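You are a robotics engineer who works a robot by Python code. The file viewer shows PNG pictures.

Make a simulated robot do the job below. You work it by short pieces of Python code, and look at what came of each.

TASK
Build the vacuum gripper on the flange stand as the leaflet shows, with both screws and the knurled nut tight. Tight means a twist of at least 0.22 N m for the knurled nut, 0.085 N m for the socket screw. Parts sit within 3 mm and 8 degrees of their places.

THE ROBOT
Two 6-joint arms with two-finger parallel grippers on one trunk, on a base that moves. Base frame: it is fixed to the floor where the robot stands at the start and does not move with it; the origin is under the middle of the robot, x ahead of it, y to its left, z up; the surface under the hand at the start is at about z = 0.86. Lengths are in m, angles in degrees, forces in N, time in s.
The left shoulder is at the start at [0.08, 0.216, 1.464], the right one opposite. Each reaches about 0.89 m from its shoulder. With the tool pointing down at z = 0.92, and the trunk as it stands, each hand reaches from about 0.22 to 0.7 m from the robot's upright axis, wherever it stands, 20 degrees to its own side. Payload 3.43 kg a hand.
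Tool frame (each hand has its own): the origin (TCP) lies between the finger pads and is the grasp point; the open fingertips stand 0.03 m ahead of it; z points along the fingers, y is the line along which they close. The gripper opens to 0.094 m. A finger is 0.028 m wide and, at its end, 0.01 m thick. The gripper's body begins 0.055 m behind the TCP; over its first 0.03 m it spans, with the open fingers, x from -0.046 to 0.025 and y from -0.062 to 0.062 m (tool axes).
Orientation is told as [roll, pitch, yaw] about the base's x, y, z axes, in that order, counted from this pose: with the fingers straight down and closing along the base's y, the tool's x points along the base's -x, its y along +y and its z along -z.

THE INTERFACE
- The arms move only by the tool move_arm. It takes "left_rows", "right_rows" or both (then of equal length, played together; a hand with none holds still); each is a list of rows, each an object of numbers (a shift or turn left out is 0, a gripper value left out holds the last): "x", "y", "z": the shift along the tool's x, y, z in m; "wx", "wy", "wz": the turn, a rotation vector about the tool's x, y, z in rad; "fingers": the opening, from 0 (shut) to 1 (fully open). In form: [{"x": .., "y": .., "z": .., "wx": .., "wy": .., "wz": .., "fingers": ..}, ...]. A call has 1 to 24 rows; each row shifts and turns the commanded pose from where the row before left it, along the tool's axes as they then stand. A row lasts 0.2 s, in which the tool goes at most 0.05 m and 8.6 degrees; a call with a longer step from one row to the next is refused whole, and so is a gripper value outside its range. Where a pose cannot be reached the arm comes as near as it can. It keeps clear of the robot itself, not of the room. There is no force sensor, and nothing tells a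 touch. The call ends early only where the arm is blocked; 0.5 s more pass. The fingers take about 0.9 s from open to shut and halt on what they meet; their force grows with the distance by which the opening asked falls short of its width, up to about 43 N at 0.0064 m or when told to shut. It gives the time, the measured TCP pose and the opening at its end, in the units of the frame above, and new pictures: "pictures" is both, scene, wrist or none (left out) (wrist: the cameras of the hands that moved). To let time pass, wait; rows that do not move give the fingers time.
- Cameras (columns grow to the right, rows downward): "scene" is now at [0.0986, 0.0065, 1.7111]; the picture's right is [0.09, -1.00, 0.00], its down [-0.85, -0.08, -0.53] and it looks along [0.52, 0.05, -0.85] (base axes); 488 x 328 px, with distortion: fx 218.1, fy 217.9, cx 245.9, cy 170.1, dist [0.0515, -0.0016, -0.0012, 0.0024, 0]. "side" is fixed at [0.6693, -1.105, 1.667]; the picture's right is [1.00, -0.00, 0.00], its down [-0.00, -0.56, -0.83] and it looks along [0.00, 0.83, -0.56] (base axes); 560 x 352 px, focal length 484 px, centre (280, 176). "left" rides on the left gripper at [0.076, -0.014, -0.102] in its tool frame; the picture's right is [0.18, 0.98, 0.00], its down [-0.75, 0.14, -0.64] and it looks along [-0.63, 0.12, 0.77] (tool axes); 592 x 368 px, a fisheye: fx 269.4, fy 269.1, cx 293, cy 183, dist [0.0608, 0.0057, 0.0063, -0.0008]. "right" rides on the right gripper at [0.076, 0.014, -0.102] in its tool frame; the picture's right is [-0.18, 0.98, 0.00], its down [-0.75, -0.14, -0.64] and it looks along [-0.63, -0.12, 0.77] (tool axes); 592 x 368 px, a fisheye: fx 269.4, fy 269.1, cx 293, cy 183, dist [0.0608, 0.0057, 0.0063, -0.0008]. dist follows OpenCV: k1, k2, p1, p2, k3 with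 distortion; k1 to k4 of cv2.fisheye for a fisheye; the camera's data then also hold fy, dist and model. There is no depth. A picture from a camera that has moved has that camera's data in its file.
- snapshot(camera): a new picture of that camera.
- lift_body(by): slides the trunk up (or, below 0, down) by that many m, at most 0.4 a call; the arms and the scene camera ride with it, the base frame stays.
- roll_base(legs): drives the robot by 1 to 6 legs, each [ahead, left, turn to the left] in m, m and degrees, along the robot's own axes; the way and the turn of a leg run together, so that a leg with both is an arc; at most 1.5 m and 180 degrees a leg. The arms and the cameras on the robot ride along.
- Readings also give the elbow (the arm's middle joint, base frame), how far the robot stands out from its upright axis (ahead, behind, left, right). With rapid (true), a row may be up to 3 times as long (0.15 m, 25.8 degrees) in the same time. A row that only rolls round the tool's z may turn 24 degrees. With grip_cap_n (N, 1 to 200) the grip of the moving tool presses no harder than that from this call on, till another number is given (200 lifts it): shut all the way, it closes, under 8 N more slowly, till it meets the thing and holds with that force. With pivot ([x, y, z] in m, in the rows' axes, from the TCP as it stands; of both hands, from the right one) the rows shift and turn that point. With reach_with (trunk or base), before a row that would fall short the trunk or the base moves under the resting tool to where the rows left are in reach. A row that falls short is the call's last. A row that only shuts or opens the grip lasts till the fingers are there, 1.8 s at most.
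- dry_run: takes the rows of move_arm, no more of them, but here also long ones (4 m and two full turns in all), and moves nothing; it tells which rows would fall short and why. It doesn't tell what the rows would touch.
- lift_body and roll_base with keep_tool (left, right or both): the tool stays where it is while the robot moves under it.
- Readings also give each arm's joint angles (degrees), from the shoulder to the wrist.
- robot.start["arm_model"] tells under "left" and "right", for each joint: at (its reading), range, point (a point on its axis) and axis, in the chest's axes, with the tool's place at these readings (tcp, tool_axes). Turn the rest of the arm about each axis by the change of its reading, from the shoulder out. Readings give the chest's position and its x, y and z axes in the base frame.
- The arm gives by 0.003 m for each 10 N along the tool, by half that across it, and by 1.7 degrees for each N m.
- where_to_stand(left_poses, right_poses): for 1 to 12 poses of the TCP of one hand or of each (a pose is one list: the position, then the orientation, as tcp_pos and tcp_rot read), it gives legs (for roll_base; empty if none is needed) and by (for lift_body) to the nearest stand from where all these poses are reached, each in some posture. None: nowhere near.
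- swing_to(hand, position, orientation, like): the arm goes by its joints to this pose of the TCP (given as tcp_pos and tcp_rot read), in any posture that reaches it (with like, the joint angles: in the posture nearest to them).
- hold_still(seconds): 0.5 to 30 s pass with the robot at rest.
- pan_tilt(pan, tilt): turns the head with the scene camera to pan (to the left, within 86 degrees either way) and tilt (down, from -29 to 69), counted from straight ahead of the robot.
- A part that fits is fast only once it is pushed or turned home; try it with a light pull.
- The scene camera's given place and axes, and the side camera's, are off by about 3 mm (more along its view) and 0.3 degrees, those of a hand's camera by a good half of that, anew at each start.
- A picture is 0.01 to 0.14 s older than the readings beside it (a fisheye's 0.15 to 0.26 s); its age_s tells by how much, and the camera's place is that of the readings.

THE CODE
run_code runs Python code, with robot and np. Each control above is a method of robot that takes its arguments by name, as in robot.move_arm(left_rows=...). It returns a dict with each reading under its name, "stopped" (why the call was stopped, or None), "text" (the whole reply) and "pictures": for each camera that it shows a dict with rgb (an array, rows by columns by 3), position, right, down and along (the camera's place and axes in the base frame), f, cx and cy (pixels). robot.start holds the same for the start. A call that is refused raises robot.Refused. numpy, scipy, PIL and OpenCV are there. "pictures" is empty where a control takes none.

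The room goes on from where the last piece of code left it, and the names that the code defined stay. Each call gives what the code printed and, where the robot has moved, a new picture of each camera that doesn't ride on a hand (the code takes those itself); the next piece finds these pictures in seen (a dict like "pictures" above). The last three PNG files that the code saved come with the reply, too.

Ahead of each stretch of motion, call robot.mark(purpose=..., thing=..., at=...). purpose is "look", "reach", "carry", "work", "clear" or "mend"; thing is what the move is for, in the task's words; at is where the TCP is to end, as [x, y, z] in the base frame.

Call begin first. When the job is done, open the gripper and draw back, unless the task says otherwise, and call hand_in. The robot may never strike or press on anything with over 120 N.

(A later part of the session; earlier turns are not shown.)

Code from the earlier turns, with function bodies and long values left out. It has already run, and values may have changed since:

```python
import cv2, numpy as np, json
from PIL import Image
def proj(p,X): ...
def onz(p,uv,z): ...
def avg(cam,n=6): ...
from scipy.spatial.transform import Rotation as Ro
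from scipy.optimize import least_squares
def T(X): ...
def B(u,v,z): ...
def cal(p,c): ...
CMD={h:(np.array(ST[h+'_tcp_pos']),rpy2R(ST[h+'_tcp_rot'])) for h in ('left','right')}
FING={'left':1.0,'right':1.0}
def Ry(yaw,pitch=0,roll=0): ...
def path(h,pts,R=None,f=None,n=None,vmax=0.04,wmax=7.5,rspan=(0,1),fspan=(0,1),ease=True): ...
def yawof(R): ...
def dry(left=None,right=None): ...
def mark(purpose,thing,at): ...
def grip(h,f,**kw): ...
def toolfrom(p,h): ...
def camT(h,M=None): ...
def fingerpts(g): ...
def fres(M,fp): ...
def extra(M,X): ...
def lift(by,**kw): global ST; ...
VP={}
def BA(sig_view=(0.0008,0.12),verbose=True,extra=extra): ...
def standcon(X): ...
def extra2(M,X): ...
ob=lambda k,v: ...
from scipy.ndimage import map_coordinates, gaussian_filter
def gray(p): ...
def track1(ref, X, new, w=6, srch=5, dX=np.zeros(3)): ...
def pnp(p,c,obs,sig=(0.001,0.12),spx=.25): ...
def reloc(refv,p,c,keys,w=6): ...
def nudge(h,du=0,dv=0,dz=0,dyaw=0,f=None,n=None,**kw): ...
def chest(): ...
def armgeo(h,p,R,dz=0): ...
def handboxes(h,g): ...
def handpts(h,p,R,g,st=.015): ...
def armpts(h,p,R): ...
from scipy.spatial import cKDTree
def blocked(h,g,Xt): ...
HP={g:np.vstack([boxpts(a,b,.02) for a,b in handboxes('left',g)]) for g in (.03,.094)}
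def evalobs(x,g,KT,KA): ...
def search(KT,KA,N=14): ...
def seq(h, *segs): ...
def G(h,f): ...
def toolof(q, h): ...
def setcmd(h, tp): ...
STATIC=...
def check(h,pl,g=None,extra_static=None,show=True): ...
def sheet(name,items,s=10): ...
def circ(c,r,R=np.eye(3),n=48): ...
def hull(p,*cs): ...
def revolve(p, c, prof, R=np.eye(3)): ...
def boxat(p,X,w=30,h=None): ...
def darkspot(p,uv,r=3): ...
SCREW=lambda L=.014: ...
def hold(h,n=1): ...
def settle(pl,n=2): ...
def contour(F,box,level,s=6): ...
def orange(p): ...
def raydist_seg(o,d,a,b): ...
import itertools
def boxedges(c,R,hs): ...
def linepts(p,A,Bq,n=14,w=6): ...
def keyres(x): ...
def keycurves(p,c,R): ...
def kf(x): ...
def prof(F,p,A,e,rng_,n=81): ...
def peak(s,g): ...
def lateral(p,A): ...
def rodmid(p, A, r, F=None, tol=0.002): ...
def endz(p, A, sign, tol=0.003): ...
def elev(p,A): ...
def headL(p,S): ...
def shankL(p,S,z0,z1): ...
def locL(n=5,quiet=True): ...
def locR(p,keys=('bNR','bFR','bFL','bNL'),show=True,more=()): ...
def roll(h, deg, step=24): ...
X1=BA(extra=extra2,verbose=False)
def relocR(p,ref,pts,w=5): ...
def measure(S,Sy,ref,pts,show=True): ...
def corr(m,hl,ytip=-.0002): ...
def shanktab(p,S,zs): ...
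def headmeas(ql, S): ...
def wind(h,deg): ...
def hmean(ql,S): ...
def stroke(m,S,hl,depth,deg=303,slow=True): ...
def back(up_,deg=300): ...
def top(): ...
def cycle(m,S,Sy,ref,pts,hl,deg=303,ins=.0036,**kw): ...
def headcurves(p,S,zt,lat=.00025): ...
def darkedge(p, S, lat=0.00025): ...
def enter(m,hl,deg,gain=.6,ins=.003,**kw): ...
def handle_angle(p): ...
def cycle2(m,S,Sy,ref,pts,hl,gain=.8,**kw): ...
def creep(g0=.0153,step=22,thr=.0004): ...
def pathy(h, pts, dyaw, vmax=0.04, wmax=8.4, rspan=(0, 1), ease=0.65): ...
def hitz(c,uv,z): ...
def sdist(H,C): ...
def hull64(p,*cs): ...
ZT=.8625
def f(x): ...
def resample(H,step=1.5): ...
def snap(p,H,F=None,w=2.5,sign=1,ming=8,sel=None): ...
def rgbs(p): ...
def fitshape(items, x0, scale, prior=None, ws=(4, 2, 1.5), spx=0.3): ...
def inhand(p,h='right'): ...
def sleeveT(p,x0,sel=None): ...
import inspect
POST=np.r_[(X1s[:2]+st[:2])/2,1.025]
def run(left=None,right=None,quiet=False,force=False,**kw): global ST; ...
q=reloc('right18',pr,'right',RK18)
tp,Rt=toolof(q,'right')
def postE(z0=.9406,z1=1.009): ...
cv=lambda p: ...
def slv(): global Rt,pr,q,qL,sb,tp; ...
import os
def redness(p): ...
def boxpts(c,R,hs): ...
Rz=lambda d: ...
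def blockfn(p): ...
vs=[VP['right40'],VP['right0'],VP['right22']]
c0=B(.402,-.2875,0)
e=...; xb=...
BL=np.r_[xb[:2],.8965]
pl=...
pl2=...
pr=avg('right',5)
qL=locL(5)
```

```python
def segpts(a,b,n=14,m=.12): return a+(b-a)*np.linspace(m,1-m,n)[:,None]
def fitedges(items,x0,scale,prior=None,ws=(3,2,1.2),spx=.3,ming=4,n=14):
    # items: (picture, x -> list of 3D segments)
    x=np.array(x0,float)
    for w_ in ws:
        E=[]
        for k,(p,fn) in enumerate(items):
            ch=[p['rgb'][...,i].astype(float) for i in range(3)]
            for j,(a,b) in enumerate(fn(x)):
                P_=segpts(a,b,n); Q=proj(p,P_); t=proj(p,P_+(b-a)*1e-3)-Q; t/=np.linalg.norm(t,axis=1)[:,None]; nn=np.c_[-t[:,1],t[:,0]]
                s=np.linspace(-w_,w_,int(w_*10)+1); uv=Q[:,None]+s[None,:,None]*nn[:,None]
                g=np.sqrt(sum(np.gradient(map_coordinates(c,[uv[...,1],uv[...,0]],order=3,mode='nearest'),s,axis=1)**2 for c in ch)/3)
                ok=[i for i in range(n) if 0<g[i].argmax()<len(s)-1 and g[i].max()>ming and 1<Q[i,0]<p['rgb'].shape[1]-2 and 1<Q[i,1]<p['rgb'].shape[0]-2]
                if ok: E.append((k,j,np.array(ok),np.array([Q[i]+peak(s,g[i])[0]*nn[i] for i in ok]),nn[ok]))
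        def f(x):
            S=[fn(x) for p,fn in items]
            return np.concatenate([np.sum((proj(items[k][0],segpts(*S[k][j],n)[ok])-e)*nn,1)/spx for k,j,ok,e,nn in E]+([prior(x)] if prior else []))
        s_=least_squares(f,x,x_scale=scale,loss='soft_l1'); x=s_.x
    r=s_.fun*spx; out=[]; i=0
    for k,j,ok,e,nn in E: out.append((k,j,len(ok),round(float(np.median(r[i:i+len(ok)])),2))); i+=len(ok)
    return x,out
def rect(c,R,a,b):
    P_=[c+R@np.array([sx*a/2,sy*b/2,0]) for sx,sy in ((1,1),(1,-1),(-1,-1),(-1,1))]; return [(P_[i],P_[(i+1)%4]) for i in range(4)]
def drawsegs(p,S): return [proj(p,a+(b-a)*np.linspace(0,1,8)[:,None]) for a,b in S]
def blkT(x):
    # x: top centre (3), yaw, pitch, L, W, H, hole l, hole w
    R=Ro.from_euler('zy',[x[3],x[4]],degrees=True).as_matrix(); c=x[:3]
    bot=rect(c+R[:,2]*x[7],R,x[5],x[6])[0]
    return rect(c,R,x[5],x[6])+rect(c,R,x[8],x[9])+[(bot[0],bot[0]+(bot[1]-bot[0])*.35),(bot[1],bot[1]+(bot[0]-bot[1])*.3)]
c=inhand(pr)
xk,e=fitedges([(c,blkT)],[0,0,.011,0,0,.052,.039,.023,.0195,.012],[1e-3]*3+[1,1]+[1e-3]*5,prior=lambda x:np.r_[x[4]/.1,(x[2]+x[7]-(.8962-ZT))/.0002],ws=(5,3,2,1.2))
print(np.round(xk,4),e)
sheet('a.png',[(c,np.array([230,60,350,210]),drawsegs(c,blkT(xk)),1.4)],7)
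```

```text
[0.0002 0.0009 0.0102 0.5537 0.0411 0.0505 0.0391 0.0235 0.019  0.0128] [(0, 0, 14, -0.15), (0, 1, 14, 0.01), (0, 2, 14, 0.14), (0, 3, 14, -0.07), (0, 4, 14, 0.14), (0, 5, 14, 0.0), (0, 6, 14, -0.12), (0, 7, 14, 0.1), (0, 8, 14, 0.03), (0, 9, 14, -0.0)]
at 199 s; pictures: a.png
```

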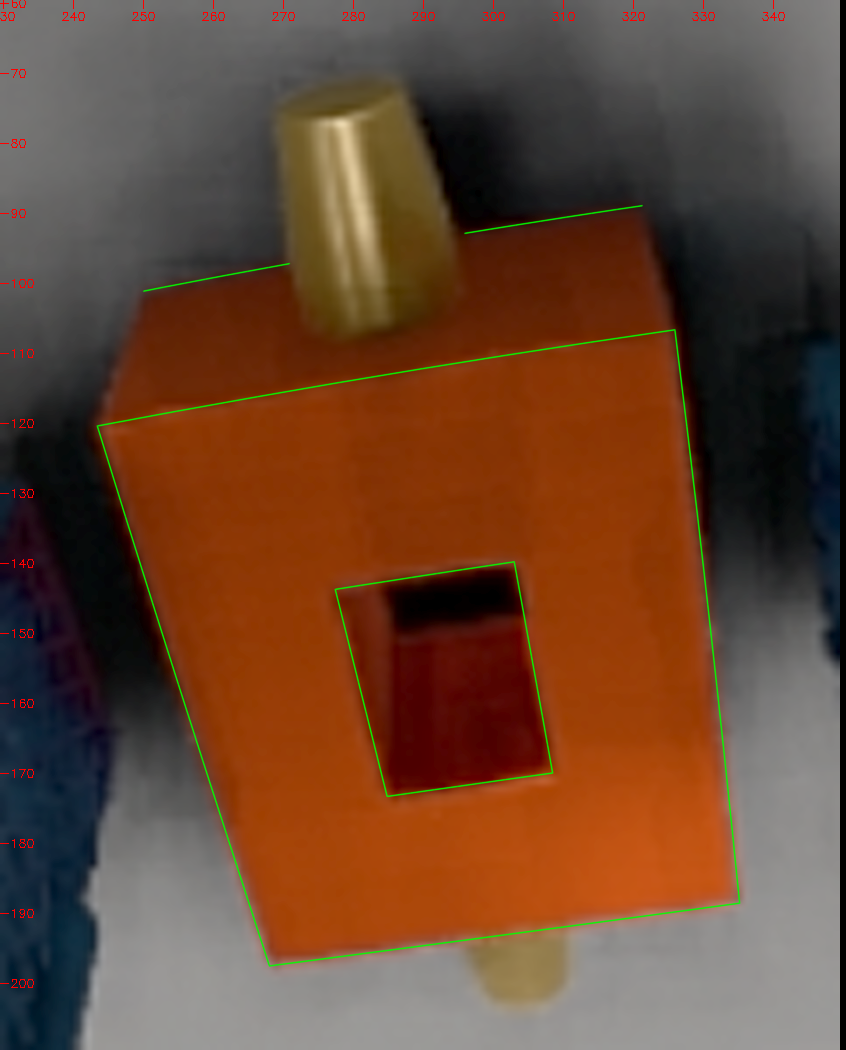

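```python
grip('right',0.0,grip_cap_n=20)
pr=avg('right',5); c=inhand(pr)
def blkT2(x): 
    S=blkT(np.r_[x,xk[5:]]); return [S[0],S[2]]+S[4:]
xk2,e=fitedges([(c,blkT2)],xk[:5]*[1,0,1,0,0],[1e-3]*3+[1,1],prior=lambda x:np.r_[x[4]/.3],ws=(3,2,1.2)); print(np.round(xk2,4),e)
sheet('a.png',[(c,np.array([230,60,350,210]),drawsegs(c,blkT2(xk2)),1.4)],6)
off=Ry(115)@np.r_[xk2[:2],0]; tgt=np.r_[POST[:2]-off[:2],1.066]
pl=settle(path('right',[CMD['right'][0]+[0,0,.025],B(.44,-.275,.98),B(.505,-.215,1.05),B(.533,-.15,1.071),tgt],R=Ry(115),rspan=(.12,.9),wmax=8.4),2); check('right',pl)
```

```text
right T [ 0.4016 -0.2885  0.8962] rot [-0.1, 0.2, 19.7] gap 0.0401 err mm [-0.5 -0.2 -0.3] deg [-0.2  0.2  0.2] q [-45.2, -3.0, 0.0, 92.8, 0.1, -89.9, 51.6]
t 200.8 stopped None trunk [-0.835, 0.005]
[ 0.001   0.0004  0.01    0.4584 -0.0415] [(0, 0, 14, -0.17), (0, 1, 14, 0.24), (0, 2, 14, -0.03), (0, 3, 14, -0.05), (0, 4, 14, -0.31), (0, 5, 14, -0.04), (0, 6, 14, 0.03), (0, 7, 14, -0.03)]
[[  0.402  -0.288   0.904  19.48    0.194   0.167  91.409   0.515]
 [  0.402  -0.288   0.914  19.48    0.193   0.168  93.239   0.508]
 [  0.402  -0.288   0.926  19.48    0.193   0.17   95.355   0.499]
 [  0.407  -0.287   0.939  21.636   0.194   0.17   97.682   0.492]
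 [  0.417  -0.284   0.953  27.938   0.199   0.167 100.117   0.488]
 [  0.43   -0.28    0.968  34.837   0.204   0.163 102.512   0.487]
 [  0.442  -0.274   0.982  42.214   0.208   0.161 104.778   0.487]
 [  0.454  -0.267   0.997  49.949   0.213   0.159 106.951   0.489]
 [  0.467  -0.257   1.012  57.922   0.217   0.147 108.904   0.493]
 [  0.481  -0.246   1.026  66.015   0.22    0.137 110.461   0.5  ]
 [  0.494  -0.233   1.039  74.109   0.221   0.127 111.501   0.509]
 [  0.504  -0.218   1.049  82.082   0.219   0.119 111.975   0.519]
 [  0.511  -0.202   1.057  89.817   0.215   0.112 111.994   0.53 ]
 [  0.519  -0.184   1.064  97.194   0.21    0.107 111.642   0.542]
 [  0.526  -0.168   1.069 104.093   0.197   0.104 110.811   0.556]
 [  0.532  -0.152   1.071 110.395   0.184   0.102 109.515   0.569]
 [  0.536  -0.139   1.071 115.      0.172   0.099 107.98    0.58 ]
 [  0.538  -0.126   1.069 115.      0.16    0.098 106.498   0.59 ]
 [  0.539  -0.116   1.068 115.      0.151   0.096 105.146   0.598]
 [  0.539  -0.109   1.066 115.      0.144   0.095 104.058   0.604]
 [  0.539  -0.109   1.066 115.      0.144   0.095 104.058   0.604]
 [  0.539  -0.109   1.066 115.      0.144   0.095 104.058   0.604]]
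at 201 s; pictures: scene, side, a.png
```

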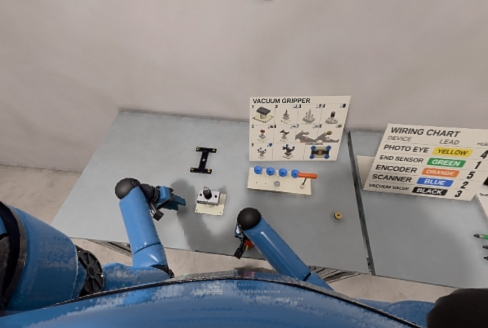

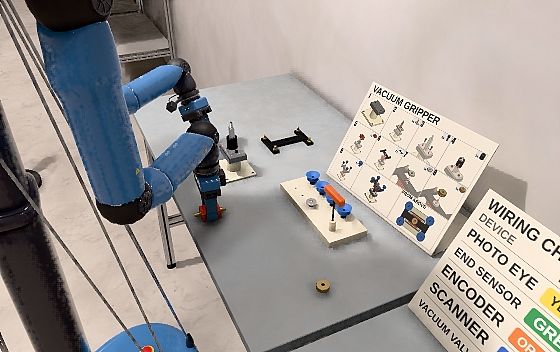

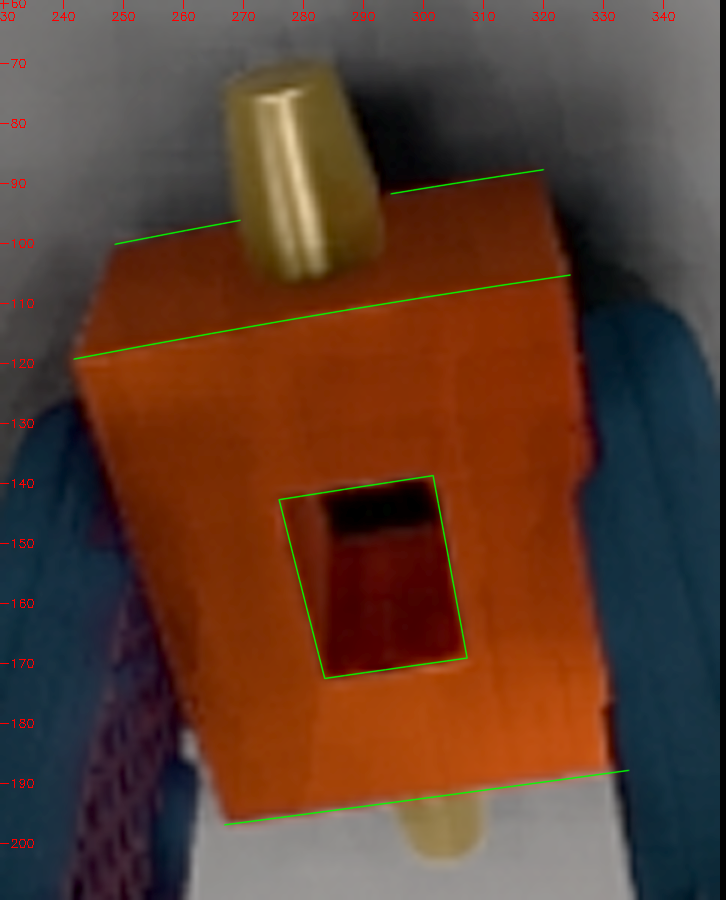

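```python
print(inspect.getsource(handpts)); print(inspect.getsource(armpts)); print([ (np.round(T(s.min(0)),3),np.round(T(s.max(0)),3),len(s)) for s in STATIC])
import types
for k,v in list(globals().items()):
    if isinstance(v,types.FunctionType) and v.__module__ in (None,'__main__',handpts.__module__):
        nm=set(v.__code__.co_names)
        for cc in v.__code__.co_consts:
            if hasattr(cc,'co_names'): nm|=set(cc.co_names)
        hit=nm&{'boxpts','Rz','rect','redness','segpts','drawsegs','c','e','q','vs','c0','pa','off','tgt','sb','tp','Rt'}
        if hit: print(k,hit)
```

```text
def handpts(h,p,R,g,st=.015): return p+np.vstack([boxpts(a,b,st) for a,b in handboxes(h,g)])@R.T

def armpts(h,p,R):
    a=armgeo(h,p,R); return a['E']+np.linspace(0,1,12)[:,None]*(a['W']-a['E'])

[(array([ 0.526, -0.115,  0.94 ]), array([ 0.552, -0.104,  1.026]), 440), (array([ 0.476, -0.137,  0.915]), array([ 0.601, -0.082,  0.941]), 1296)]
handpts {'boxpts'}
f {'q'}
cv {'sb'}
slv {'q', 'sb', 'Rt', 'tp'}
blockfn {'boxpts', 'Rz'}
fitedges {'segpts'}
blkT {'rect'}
at 201 s; pictures: none, as the robot has not moved
```

```python
corners8=boxpts
def blockfn(p): return lambda x:hull64(p,corners8(np.r_[x[0],x[1],ZT+x[5]/2],Rz(x[2]),x[3:6]/2))
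def boxpts(a,b,st=.01):
    a,b=np.array(a,float),np.array(b,float); ax=[np.linspace(a[i],b[i],max(2,int(np.ceil(abs(b[i]-a[i])/st))+1)) for i in range(3)]
    g=np.stack(np.meshgrid(*ax,indexing='ij'),-1); m=np.ones(g.shape[:3],bool); m[1:-1,1:-1,1:-1]=False; return g[m]
print(handboxes('right',.04))
o=check('right',pl,g=.04,show=False); print(np.round(o[-6:],3))
assert o[:,4].min()>.04 and o[:,5].min()>.008
mark('carry','red block',np.r_[tgt[:2],1.0115])
run(right=pl)
def blk(draw=True):
    global q,qL,tp,Rt,pr,bc,Rb,xk2
    pr=avg('right',5); qL=locL(5); c=inhand(pr)
    xk2,e=fitedges([(c,blkT2)],xk2,[1e-3]*3+[1,1],prior=lambda x:np.r_[x[4]/.3],ws=(3,2,1.2)); print(np.round(xk2,4))
    pts=[onz(VP['right41'],proj(VP['right41'],X1[k])[0],X1[k][2])[0] for k in ('bFR','bNR','cFR','cNR','uNR','uFR')]
    q,n_,r_=relocR(pr,VP['right41'],pts+HP); tp,Rt=toolof(q,'right'); print(n_,r_,'tool',T(tp),np.round(Ro.from_matrix(Rt@Ry(115).T).as_rotvec(degrees=True),2))
    Rb=Rt@Ro.from_euler('zy',[xk2[3],xk2[4]],degrees=True).as_matrix(); bc=tp+Rt@xk2[:3]+Rb[:,2]*xk[7]; print('block bottom',T(bc),'yaw',yawof(Rb),'post',T(POST))
    cv=lambda p:[proj(p,np.array(e_)) for e_ in postE()]+drawsegs(p,boxedges(bc-Rb[:,2]*xk[7]/2,Rb,xk[5:8]/2))
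    sheet('a.png',[(q,np.array([225,0,355,150]),cv(q),1.3),(qL,np.array([0,30,100,180]),cv(qL),1.3)],6)
HP=[X1[k] for k in ('HNR','HNL','HFR','HFL')]
blk()
```

```text
[((-0.014, 0.02, -0.055), (0.014, 0.038, 0.03)), ((-0.014, -0.038, -0.055), (0.014, -0.02, 0.03)), ((-0.046, -0.062, -0.085), (0.025, 0.062, -0.055)), ((-0.06, -0.045, -0.25), (0.04, 0.045, -0.085)), ((0.03, np.float64(-0.0057), -0.14), (0.1, np.float64(0.0343), -0.095))]
rows 22 min other hand 0.079 static 0.017; j6 max 112 D max 0.604
[[  0.536  -0.139   1.071 115.      0.109   0.02  107.98    0.58 ]
 [  0.538  -0.126   1.069 115.      0.097   0.019 106.498   0.59 ]
 [  0.539  -0.116   1.068 115.      0.087   0.018 105.146   0.598]
 [  0.539  -0.109   1.066 115.      0.079   0.017 104.058   0.604]
 [  0.539  -0.109   1.066 115.      0.079   0.017 104.058   0.604]
 [  0.539  -0.109   1.066 115.      0.079   0.017 104.058   0.604]]
right T [ 0.5385 -0.1091  1.0646] rot [-0.1, 0.0, 115.5] gap 0.0401 err mm [-0.5 -0.4 -1.4] deg [ 0.  -0.1  0.5] q [-48.1, 35.9, 0.0, 67.8, 0.0, -103.6, -41.2]
t 205.5 stopped None trunk [-0.835, 0.005]
[ 0.0009  0.0002  0.0103  0.21   -0.245 ]
10 0.23 tool [ 0.5389 -0.1082  1.0652] [-0.14  0.09  0.61]
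block bottom [ 0.5387 -0.109   1.0315] yaw 115.39936217056406 post [ 0.5386 -0.1096  1.025 ]
at 205 s; pictures: scene, side, a.png
```

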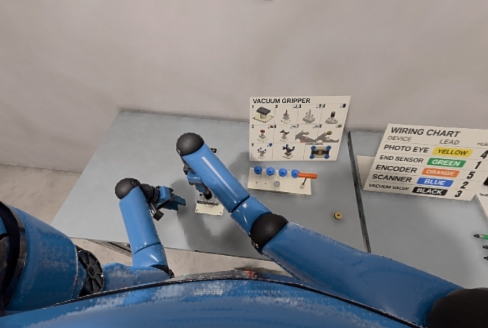

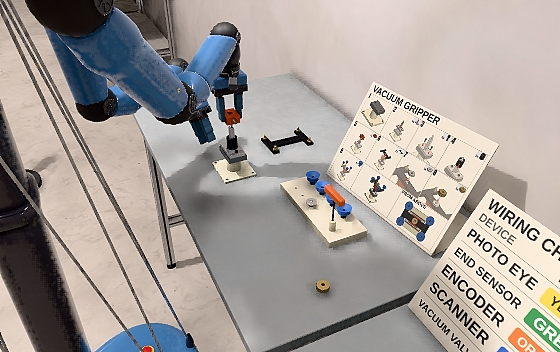

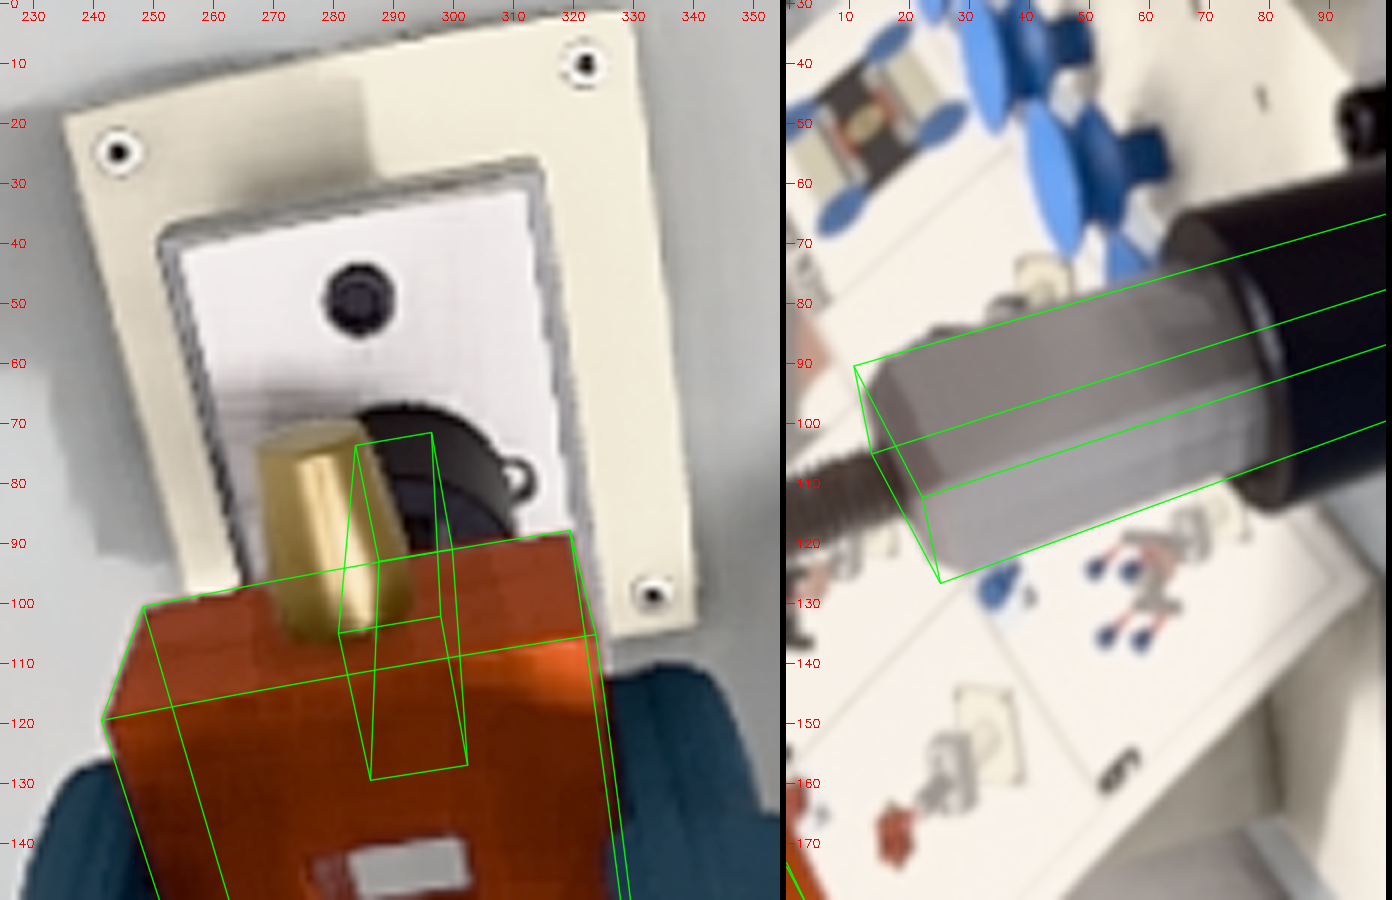

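```python
run(right=seq('right',lambda:nudge('right',dv=-.0006,dz=-.016,dyaw=-.4,n=3),lambda:nudge('right',dz=-.012,n=4),hold('right',1)))
blk()
```

```text
right T [ 0.5383 -0.1104  1.0366] rot [0.0, 0.1, 115.0] gap 0.0401 err mm [-0.7 -1.2 -1.4] deg [-0.1 -0.   0.4] q [-48.1, 35.3, 0.0, 63.7, -0.1, -99.0, -40.7]
t 207.3 stopped None trunk [-0.835, 0.005]
[ 0.001   0.0002  0.0101  0.1697 -0.1061]
10 0.2 tool [ 0.5386 -0.1096  1.0383] [-0.11  0.08  0.1 ]
block bottom [ 0.5384 -0.1105  1.0048] yaw 114.92691538420446 post [ 0.5386 -0.1096  1.025 ]
at 207 s; pictures: scene, side, a.png
```

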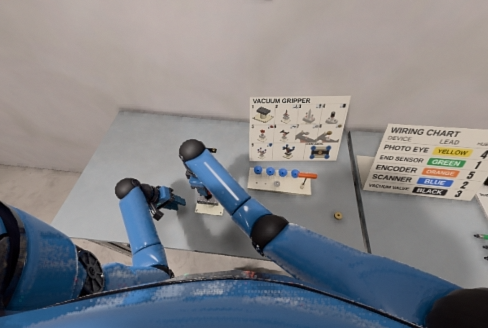

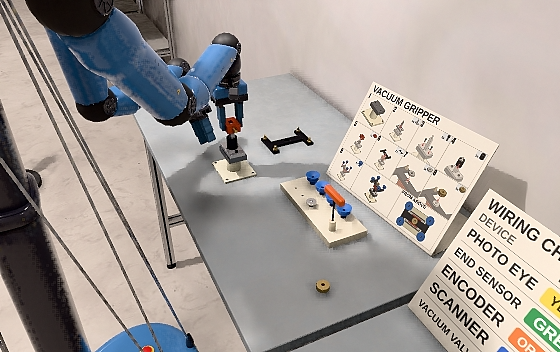

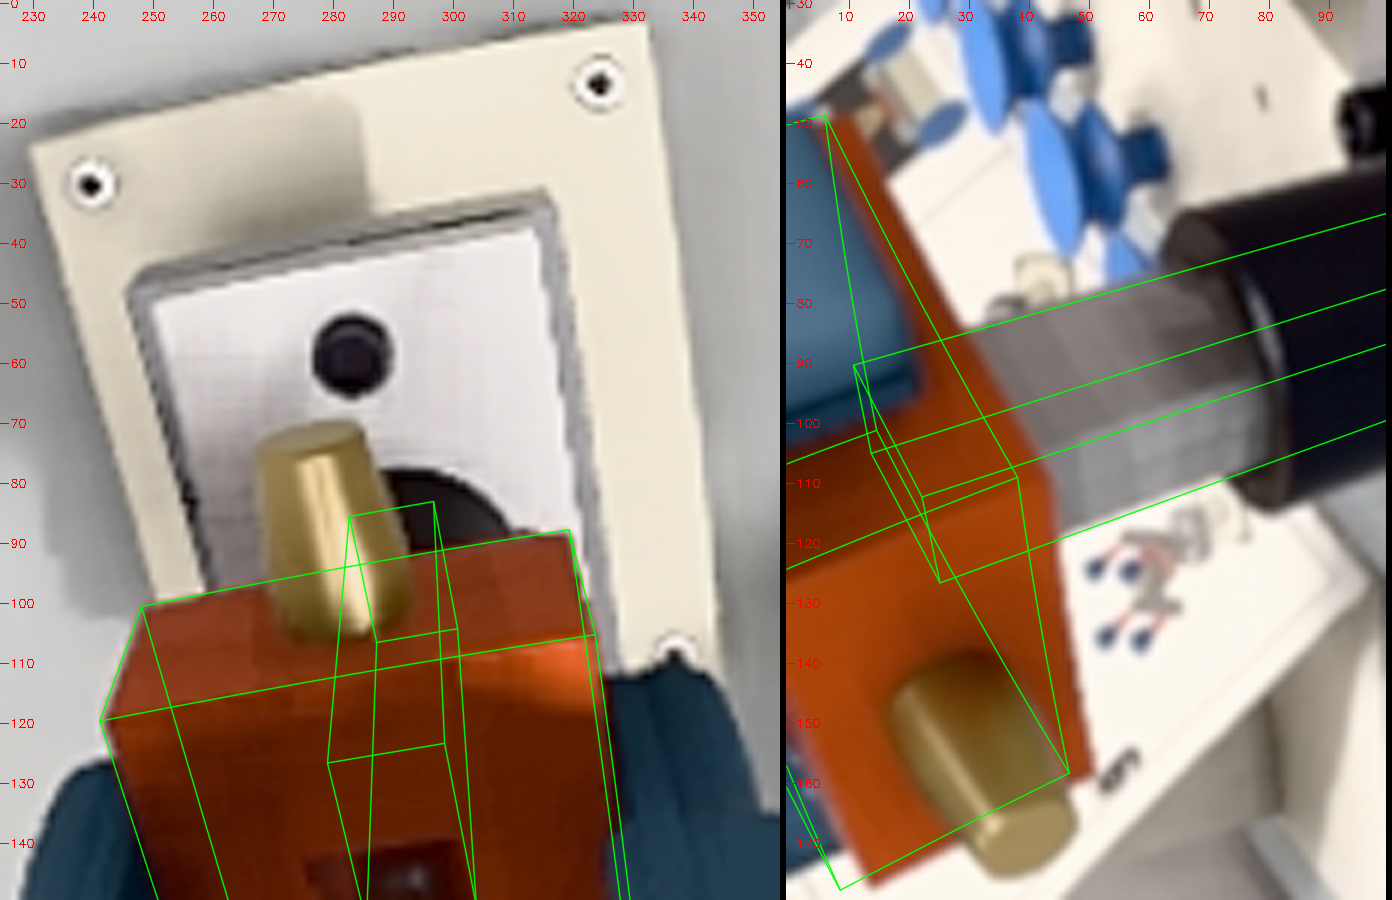

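```python
run(right=settle(nudge('right',dv=.0003,dz=-.0275,n=4),1))
blk(); 
sheet('b.png',[(qL,np.array([0,20,180,190]),[proj(qL,circ(np.r_[POST[:2],z],.0155)) for z in (.9406,.9756)],1.3)],5)
```

```text
right T [ 0.5373 -0.1098  1.0119] rot [0.0, 0.1, 115.0] gap 0.0401 err mm [-1.8 -0.9  1.4] deg [-0.1 -0.   0.4] q [-48.0, 35.3, 0.0, 59.3, -0.1, -94.5, -40.7]
t 208.4 stopped None trunk [-0.835, 0.005]
[ 0.0008  0.0005  0.0106  0.3901 -0.3397]
10 0.31 tool [ 0.5384 -0.1101  1.0143] [ 0.01 -0.07  0.04]
block bottom [ 0.5379 -0.1108  0.9802] yaw 114.65447406596058 post [ 0.5386 -0.1096  1.025 ]
at 208 s; pictures: scene, side, a.png, b.png
```

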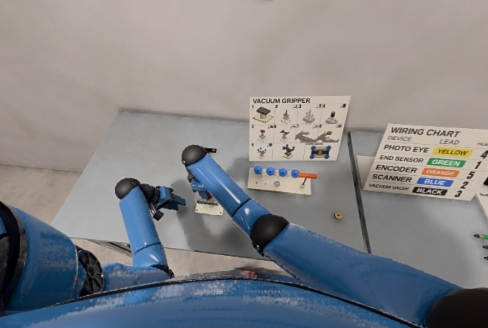

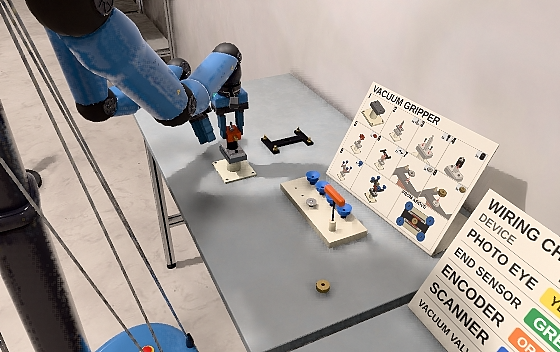

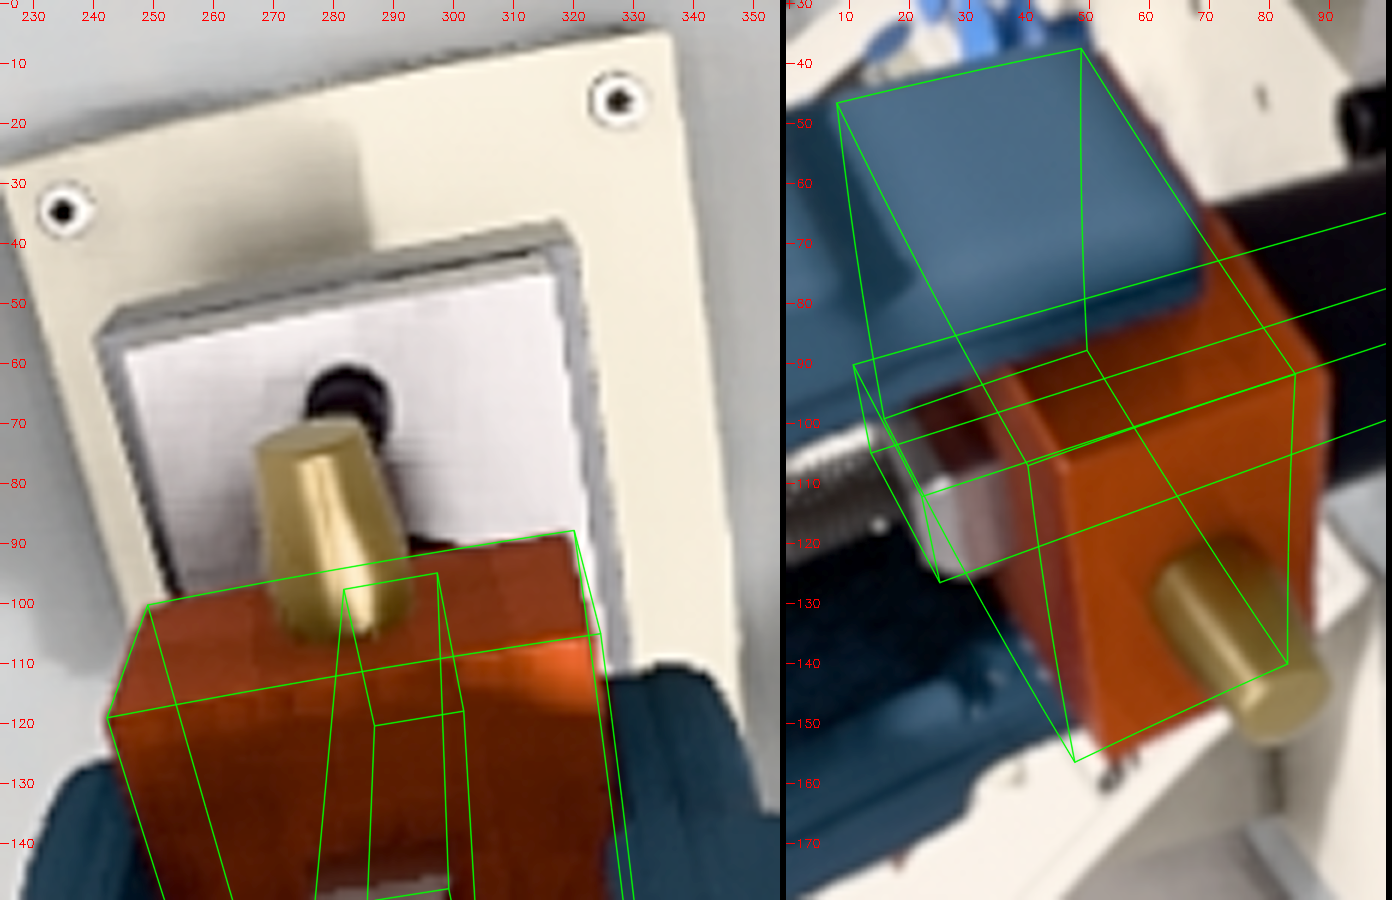

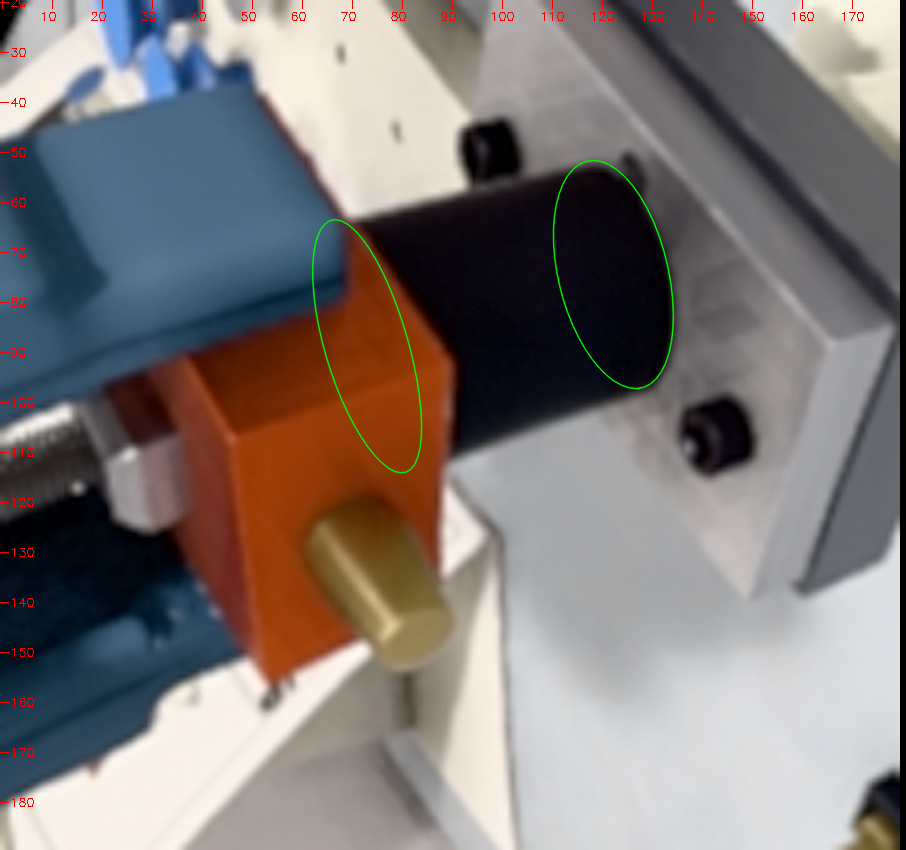

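```python
VP['right43']=q
Hc=X1['Hc']; Wc=X1['wash']
sheet('a.png',[(VP[k],boxat(VP[k],Hc,75,65),[proj(VP[k],np.array([X1[j]])) for j in ('HNR','HNL','HFR','HFL','Hc')],1.8) for k in ('left2','right43')],5)
ps=cal(avg('side',6),'side')
sheet('b.png',[(p,boxat(p,Wc,22),[proj(p,np.array([Wc]))],1.0) for p in (VP['right9'],VP['right16'],VP['left6'],ps)],8)
print(T(Wc))
```

```text
[ 0.6512 -0.3904  0.8945]
at 208 s; pictures: a.png, b.png
```

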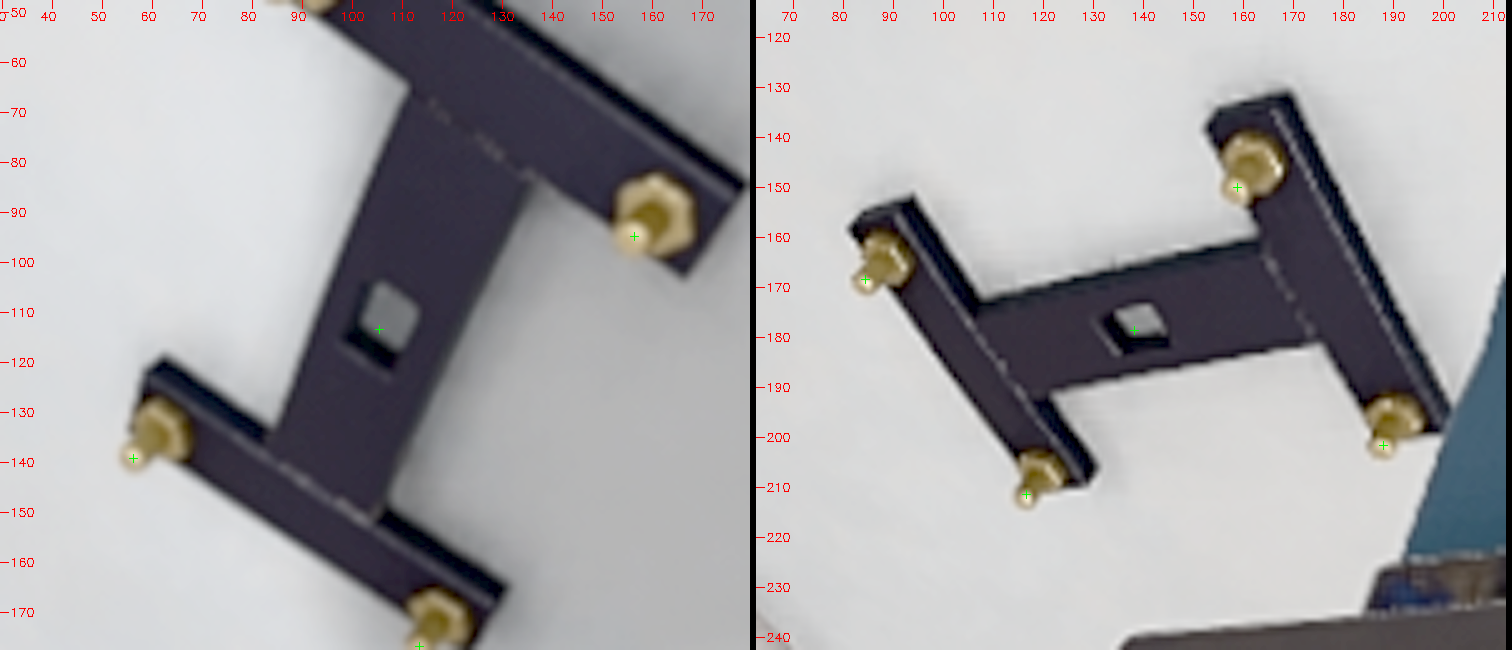

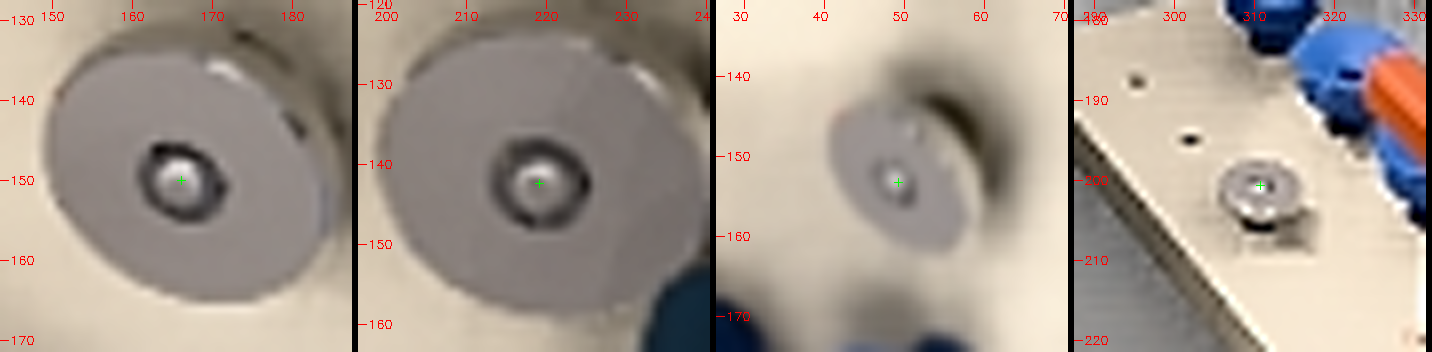

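```python
def arcsegs(c,r,R=np.eye(3),a0=0,a1=360,n=24):
    t=np.radians(np.linspace(a0,a1,n+1)); k=2/(1+np.cos((t[1]-t[0])/2)); P_=np.array(c)+(np.c_[np.cos(t),np.sin(t),0*t]*r*(1+(k-1)*1.2))@R.T; return [(P_[i],P_[i+1]) for i in range(n)]
def Hsegs(c,R,d):
    # top face outline; d: half pitch to the inner edge of the cross bars, to the outer edge, half length of the cross bars, half width of the middle bar, hole l, hole w
    a,b,l,w_=d[:4]; P_=[(a,w_),(a,l),(b,l),(b,-l),(a,-l),(a,-w_),(-a,-w_),(-a,-l),(-b,-l),(-b,l),(-a,l),(-a,w_)]
    P_=[c+R@np.array([x,y,0]) for x,y in P_]; return [(P_[i],P_[(i+1)%12]) for i in range(12)]+rect(c,R,d[4],d[5])
def facing(p,c,R,S):
    # per edge of the top outline (clockwise or not), the silhouette edge: bottom one where the side shows
    out=[]
    for i,(a,b) in enumerate(S):
        t=b-a; nrm=np.cross(R[:,2],t)*(1 if i<12 else -1); out.append(np.dot(nrm,p['position']-(a+b)/2)>0)
    return out
x0=np.r_[Hc[:2],.871,25.3,.053,.071,.049,.0155,.019,.0128,.0085]
def Hfn(p):
    fc=facing(p,x0[:3],Rz(x0[3]),Hsegs(x0[:3],Rz(x0[3]),x0[4:10]))
    return lambda x:[(a-[0,0,x[10]*f_],b-[0,0,x[10]*f_]) for (a,b),f_ in list(zip(Hsegs(x[:3],Rz(x[3]),x[4:10]),fc))[:12]]
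vs=[VP['left2'],VP['right43'],VP['left3'],VP['right13']]
xh,e=fitedges([(p,Hfn(p)) for p in vs],x0,[1e-3]*3+[1]+[1e-3]*7,prior=lambda x:np.r_[(x[8:10]-x0[8:10])/1e-4],ws=(4,3,2,1.2),ming=12)
print(T(xh[:3]),np.round(xh[3:],4))
sheet('a.png',[(p,boxat(p,Hc,75,65),drawsegs(p,Hsegs(xh[:3],Rz(xh[3]),xh[4:10]))+drawsegs(p,Hfn(p)(xh)),1.8) for p in vs[:2]],5)
vs=[VP['right9'],VP['right16']]
xw,e=fitedges([(p,lambda x:arcsegs(x[:3],x[3])+arcsegs(x[:3],x[4],n=12)) for p in vs],np.r_[Wc,.012,.0035],[1e-3]*5,ws=(3,2,1.2),n=3); print(T(xw[:3]),xw[3:])
sheet('b.png',[(p,boxat(p,Wc,24),drawsegs(p,arcsegs(xw[:3],xw[3])+arcsegs(xw[:3],xw[4])+arcsegs(xw[:3]-[0,0,.003],xw[3])),1.0) for p in vs+[VP['left6'],ps]],8)
```

```text
[ 0.7581 -0.0302  0.8706] [25.4011  0.0511  0.0721  0.0502  0.0147  0.019   0.0128  0.0085]
[ 0.6505 -0.3891  0.8966] [0.0136 0.0039]
at 208 s; pictures: a.png, b.png
```

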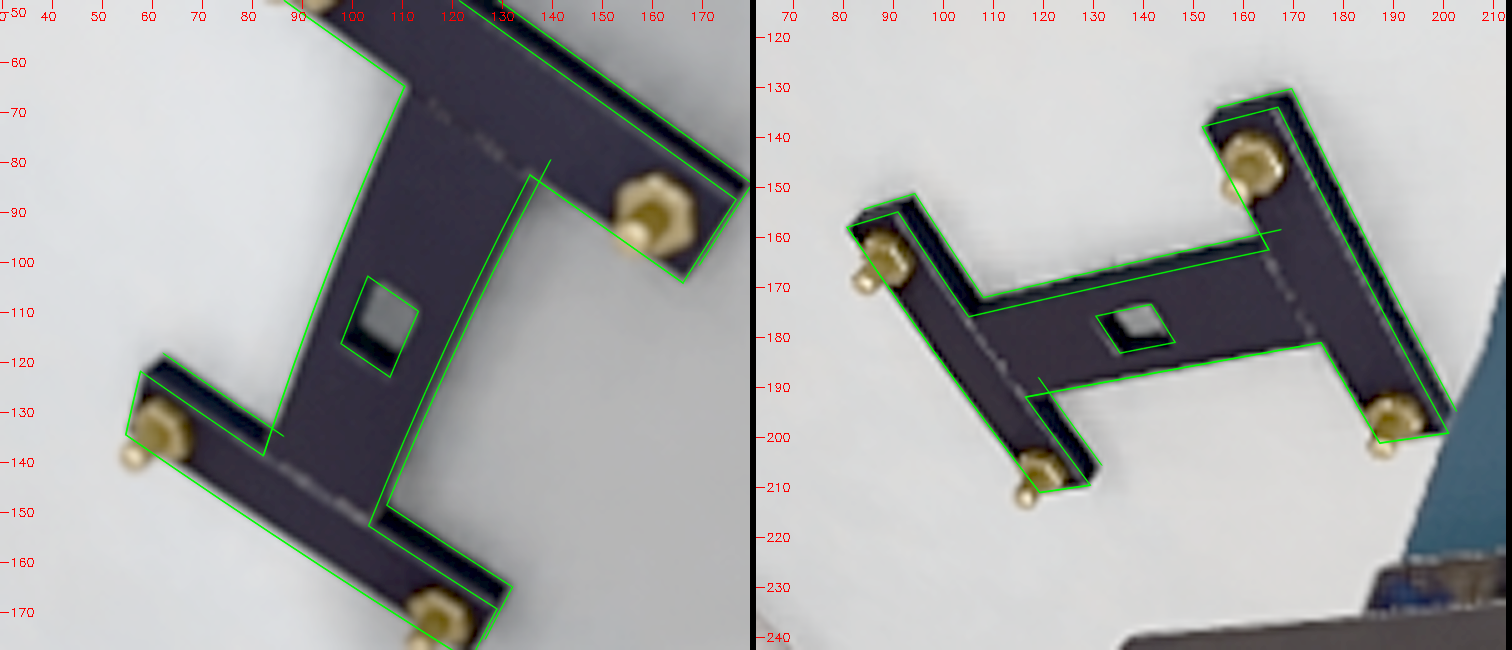

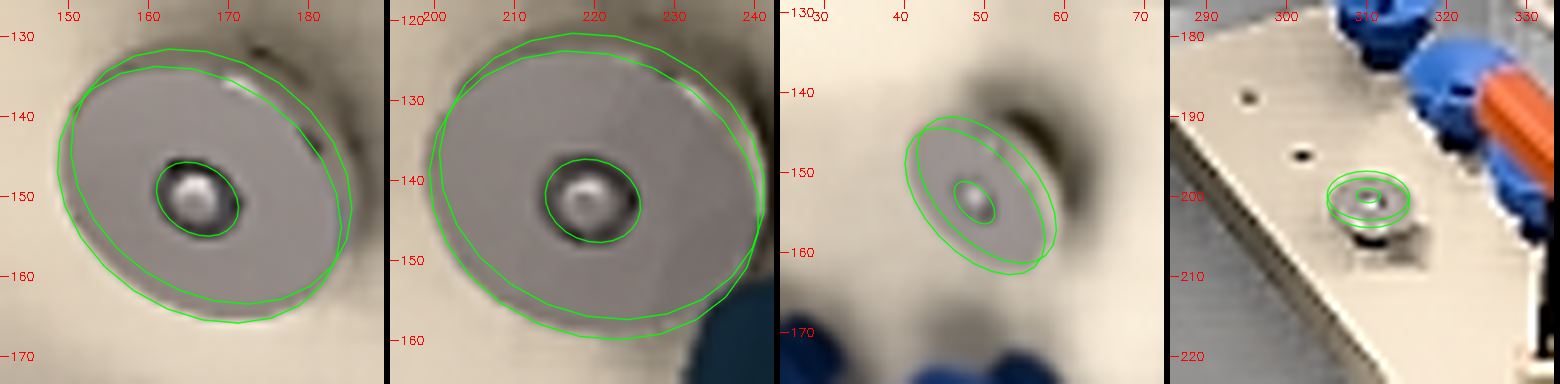

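```python
HC=np.r_[xh[:2],.8935]; WC=np.r_[B(.651,-.390,0)[:2],.921]
KEYP=B(.650,-.5005,0)+np.vstack([boxpts((-.007,-.039,.983),(.007,.039,.998),.004),boxpts((-.006,-.006,.88),(.006,.006,.98),.004)])@Rz(25.5).T
BLKP=np.r_[POST[:2],0]+np.vstack([boxpts((-.02,-.026,.977),(.02,.026,1.002),.004),boxpts((-.006,-.046,.983),(.006,.046,.996),.004),boxpts((-.0156,-.0156,.94),(.0156,.0156,.977),.005)])@Rz(24.95).T
print(T(STATIC[1]).min(0) if 0 else '', np.round(np.array([T(x) for x in STATIC[1]]).min(0),3),np.round(np.array([T(x) for x in STATIC[1]]).max(0),3))
sv=FING['right']; FING['right']=.6
plR=settle(path('right',[CMD['right'][0]+B(0,-.028,.02),B(.555,-.21,1.045),B(.625,-.34,1.04),WC+[0,0,.112]],R=Ry(25.5),rspan=(.2,1),n=21),1)
plL=path('left',[B(.55,.025,.975),B(.66,.015,1.005),HC+[0,0,.112]],R=Ry(25.4),n=21,rspan=(0,.85)); plL[3]=(*plL[3][:2],.58); plL=settle(plL,1)
check('right',plR,extra_static=[KEYP,BLKP]); check('left',plL,extra_static=[BLKP]); FING['right']=sv
dry(left=plL,right=plR)
```

```text
[ 0.51  -0.153  0.915] [ 0.567 -0.066  0.941]
[[  0.539  -0.114   1.015 114.6     0.068   0.008  96.007   0.622]
 [  0.538  -0.121   1.021 114.6     0.077   0.008  97.919   0.614]
 [  0.539  -0.131   1.028 114.6     0.088   0.008  99.963   0.605]
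 [  0.539  -0.142   1.032 114.6     0.1     0.007 101.77    0.596]
 [  0.541  -0.156   1.037 114.6     0.115   0.009 103.542   0.586]
 [  0.544  -0.173   1.041 111.385   0.128   0.021 105.227   0.576]
 [  0.549  -0.19    1.044 105.112   0.141   0.025 106.648   0.567]
 [  0.554  -0.208   1.045  98.511   0.154   0.035 107.619   0.56 ]
 [  0.561  -0.226   1.045  91.676   0.167   0.044 108.148   0.555]
 [  0.569  -0.243   1.045  84.699   0.183   0.055 108.457   0.552]
 [  0.579  -0.261   1.044  77.676   0.201   0.068 108.575   0.55 ]
 [  0.589  -0.278   1.043  70.699   0.221   0.084 108.531   0.549]
 [  0.599  -0.295   1.043  63.864   0.242   0.103 108.366   0.55 ]
 [  0.609  -0.311   1.042  57.263   0.263   0.107 108.118   0.552]
 [  0.618  -0.327   1.041  50.99    0.284   0.09  107.828   0.553]
 [  0.626  -0.341   1.04   45.139   0.299   0.075 107.533   0.555]
 [  0.633  -0.354   1.039  39.804   0.311   0.061 107.166   0.557]
 [  0.639  -0.366   1.037  35.079   0.322   0.049 106.729   0.56 ]
 [  0.644  -0.376   1.035  31.057   0.326   0.039 106.296   0.562]
 [  0.648  -0.384   1.034  27.833   0.329   0.031 105.92    0.564]
 [  0.651  -0.39    1.033  25.5     0.332   0.026 105.637   0.565]
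 [  0.651  -0.39    1.033  25.5     0.332   0.026 105.637   0.565]]
[[  0.497   0.016   0.94   50.393   0.06    0.038  98.903   0.524]
 [  0.504   0.018   0.946  49.551   0.058   0.039  99.579   0.523]
 [  0.512   0.02    0.952  48.494   0.055   0.041 100.372   0.523]
 [  0.523   0.022   0.96   47.245   0.053   0.035 101.202   0.524]
 [  0.534   0.024   0.967  45.824   0.049   0.038 101.964   0.525]
 [  0.547   0.025   0.974  44.256   0.045   0.039 102.528   0.528]
 [  0.562   0.025   0.98   42.564   0.041   0.042 102.854   0.533]
 [  0.578   0.026   0.986  40.773   0.037   0.05  103.048   0.54 ]
 [  0.596   0.026   0.992  38.91    0.034   0.059 103.019   0.549]
 [  0.615   0.025   0.998  37.002   0.022   0.07  102.688   0.559]
 [  0.633   0.023   1.002  35.078   0.012   0.082 102.005   0.569]
 [  0.65    0.019   1.005  33.165  -0.      0.093 100.962   0.58 ]
 [  0.666   0.012   1.005  31.293  -0.011   0.103  99.602   0.591]
 [  0.682   0.005   1.005  29.489  -0.022   0.111  98.069   0.602]
 [  0.696  -0.001   1.005  27.78   -0.033   0.113  96.396   0.613]
 [  0.71   -0.008   1.005  26.193  -0.039   0.116  94.592   0.624]
 [  0.723  -0.014   1.005  25.4    -0.045   0.12   92.684   0.635]
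 [  0.735  -0.019   1.005  25.4    -0.048   0.126  90.72    0.644]
 [  0.744  -0.024   1.005  25.4    -0.047   0.132  88.774   0.652]
 [  0.752  -0.027   1.005  25.4    -0.046   0.137  86.957   0.659]
 [  0.758  -0.03    1.005  25.4    -0.048   0.14   85.443   0.664]
 [  0.758  -0.03    1.005  25.4    -0.048   0.14   85.443   0.664]]
every row is in reach
at 208 s; pictures: scene, side
```

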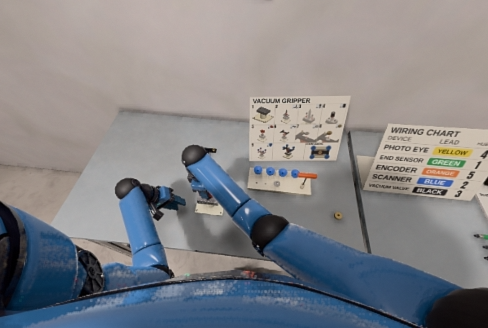

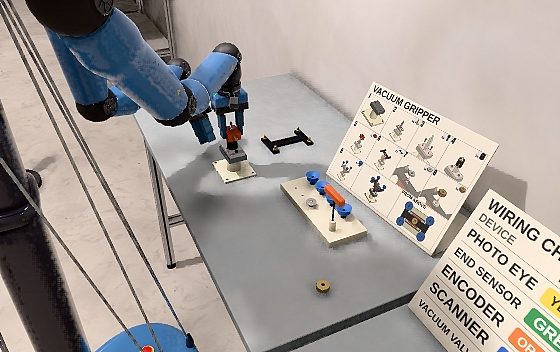

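```python
def check2(pl_l,pl_r):
    n=max(len(pl_l),len(pl_r)); out=[]
    for i in range(n):
        a=pl_l[min(i,len(pl_l)-1)]; b=pl_r[min(i,len(pl_r)-1)]
        hl=cKDTree(handpts('left',a[0],a[1],.06,.01)); al=cKDTree(armpts('left',*a[:2])); hr=handpts('right',b[0],b[1],.06,.01); ar=armpts('right',*b[:2])
        out.append(min(hl.query(hr)[0].min(),al.query(hr)[0].min()-.05,hl.query(ar)[0].min()-.05,al.query(ar)[0].min()-.1))
    print('hand to hand',np.round(out,3)); return min(out)
assert check2(plL,plR)>.04
mark('clear','red block',plR[4][0])
grip('right',.6,quiet=True)
mark('reach','H frame (left hand) and washer (right hand)',HC)
run(left=plL,right=plR)
pr=avg('right',5); pL=avg('left',5)
Image.fromarray(cv2.resize(pr['rgb'],None,fx=2,fy=2,interpolation=cv2.INTER_CUBIC)).save('b.png')
Image.fromarray(cv2.resize(pL['rgb'],None,fx=2,fy=2,interpolation=cv2.INTER_CUBIC)).save('a.png')
VP['left45']=cal(pL,'left'); VP['right45']=cal(pr,'right')
```

```text
hand to hand [0.066 0.073 0.082 0.092 0.103 0.114 0.126 0.136 0.146 0.157 0.167 0.176 0.182 0.188 0.195 0.202 0.21  0.219 0.227 0.234 0.239 0.239]
left T [ 0.7592 -0.0302  1.0063] rot [0.1, 0.2, 25.2] gap 0.0546 err mm [1.  0.1 0.8] deg [ 0.   0.2 -0.2] q [5.8, 46.1, 0.0, 38.3, -0.2, -84.5, -6.5]
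right T [ 0.6515 -0.3879  1.0341] rot [0.0, 0.3, 25.8] gap 0.0567 err mm [0.5 2.1 1.1] deg [-0.1  0.3  0.3] q [-15.5, 25.2, 0.0, 79.8, 0.1, -105.3, 15.8]
t 214.2 stopped None trunk [-0.835, 0.005]
at 214 s; pictures: scene, side, b.png, a.png
```

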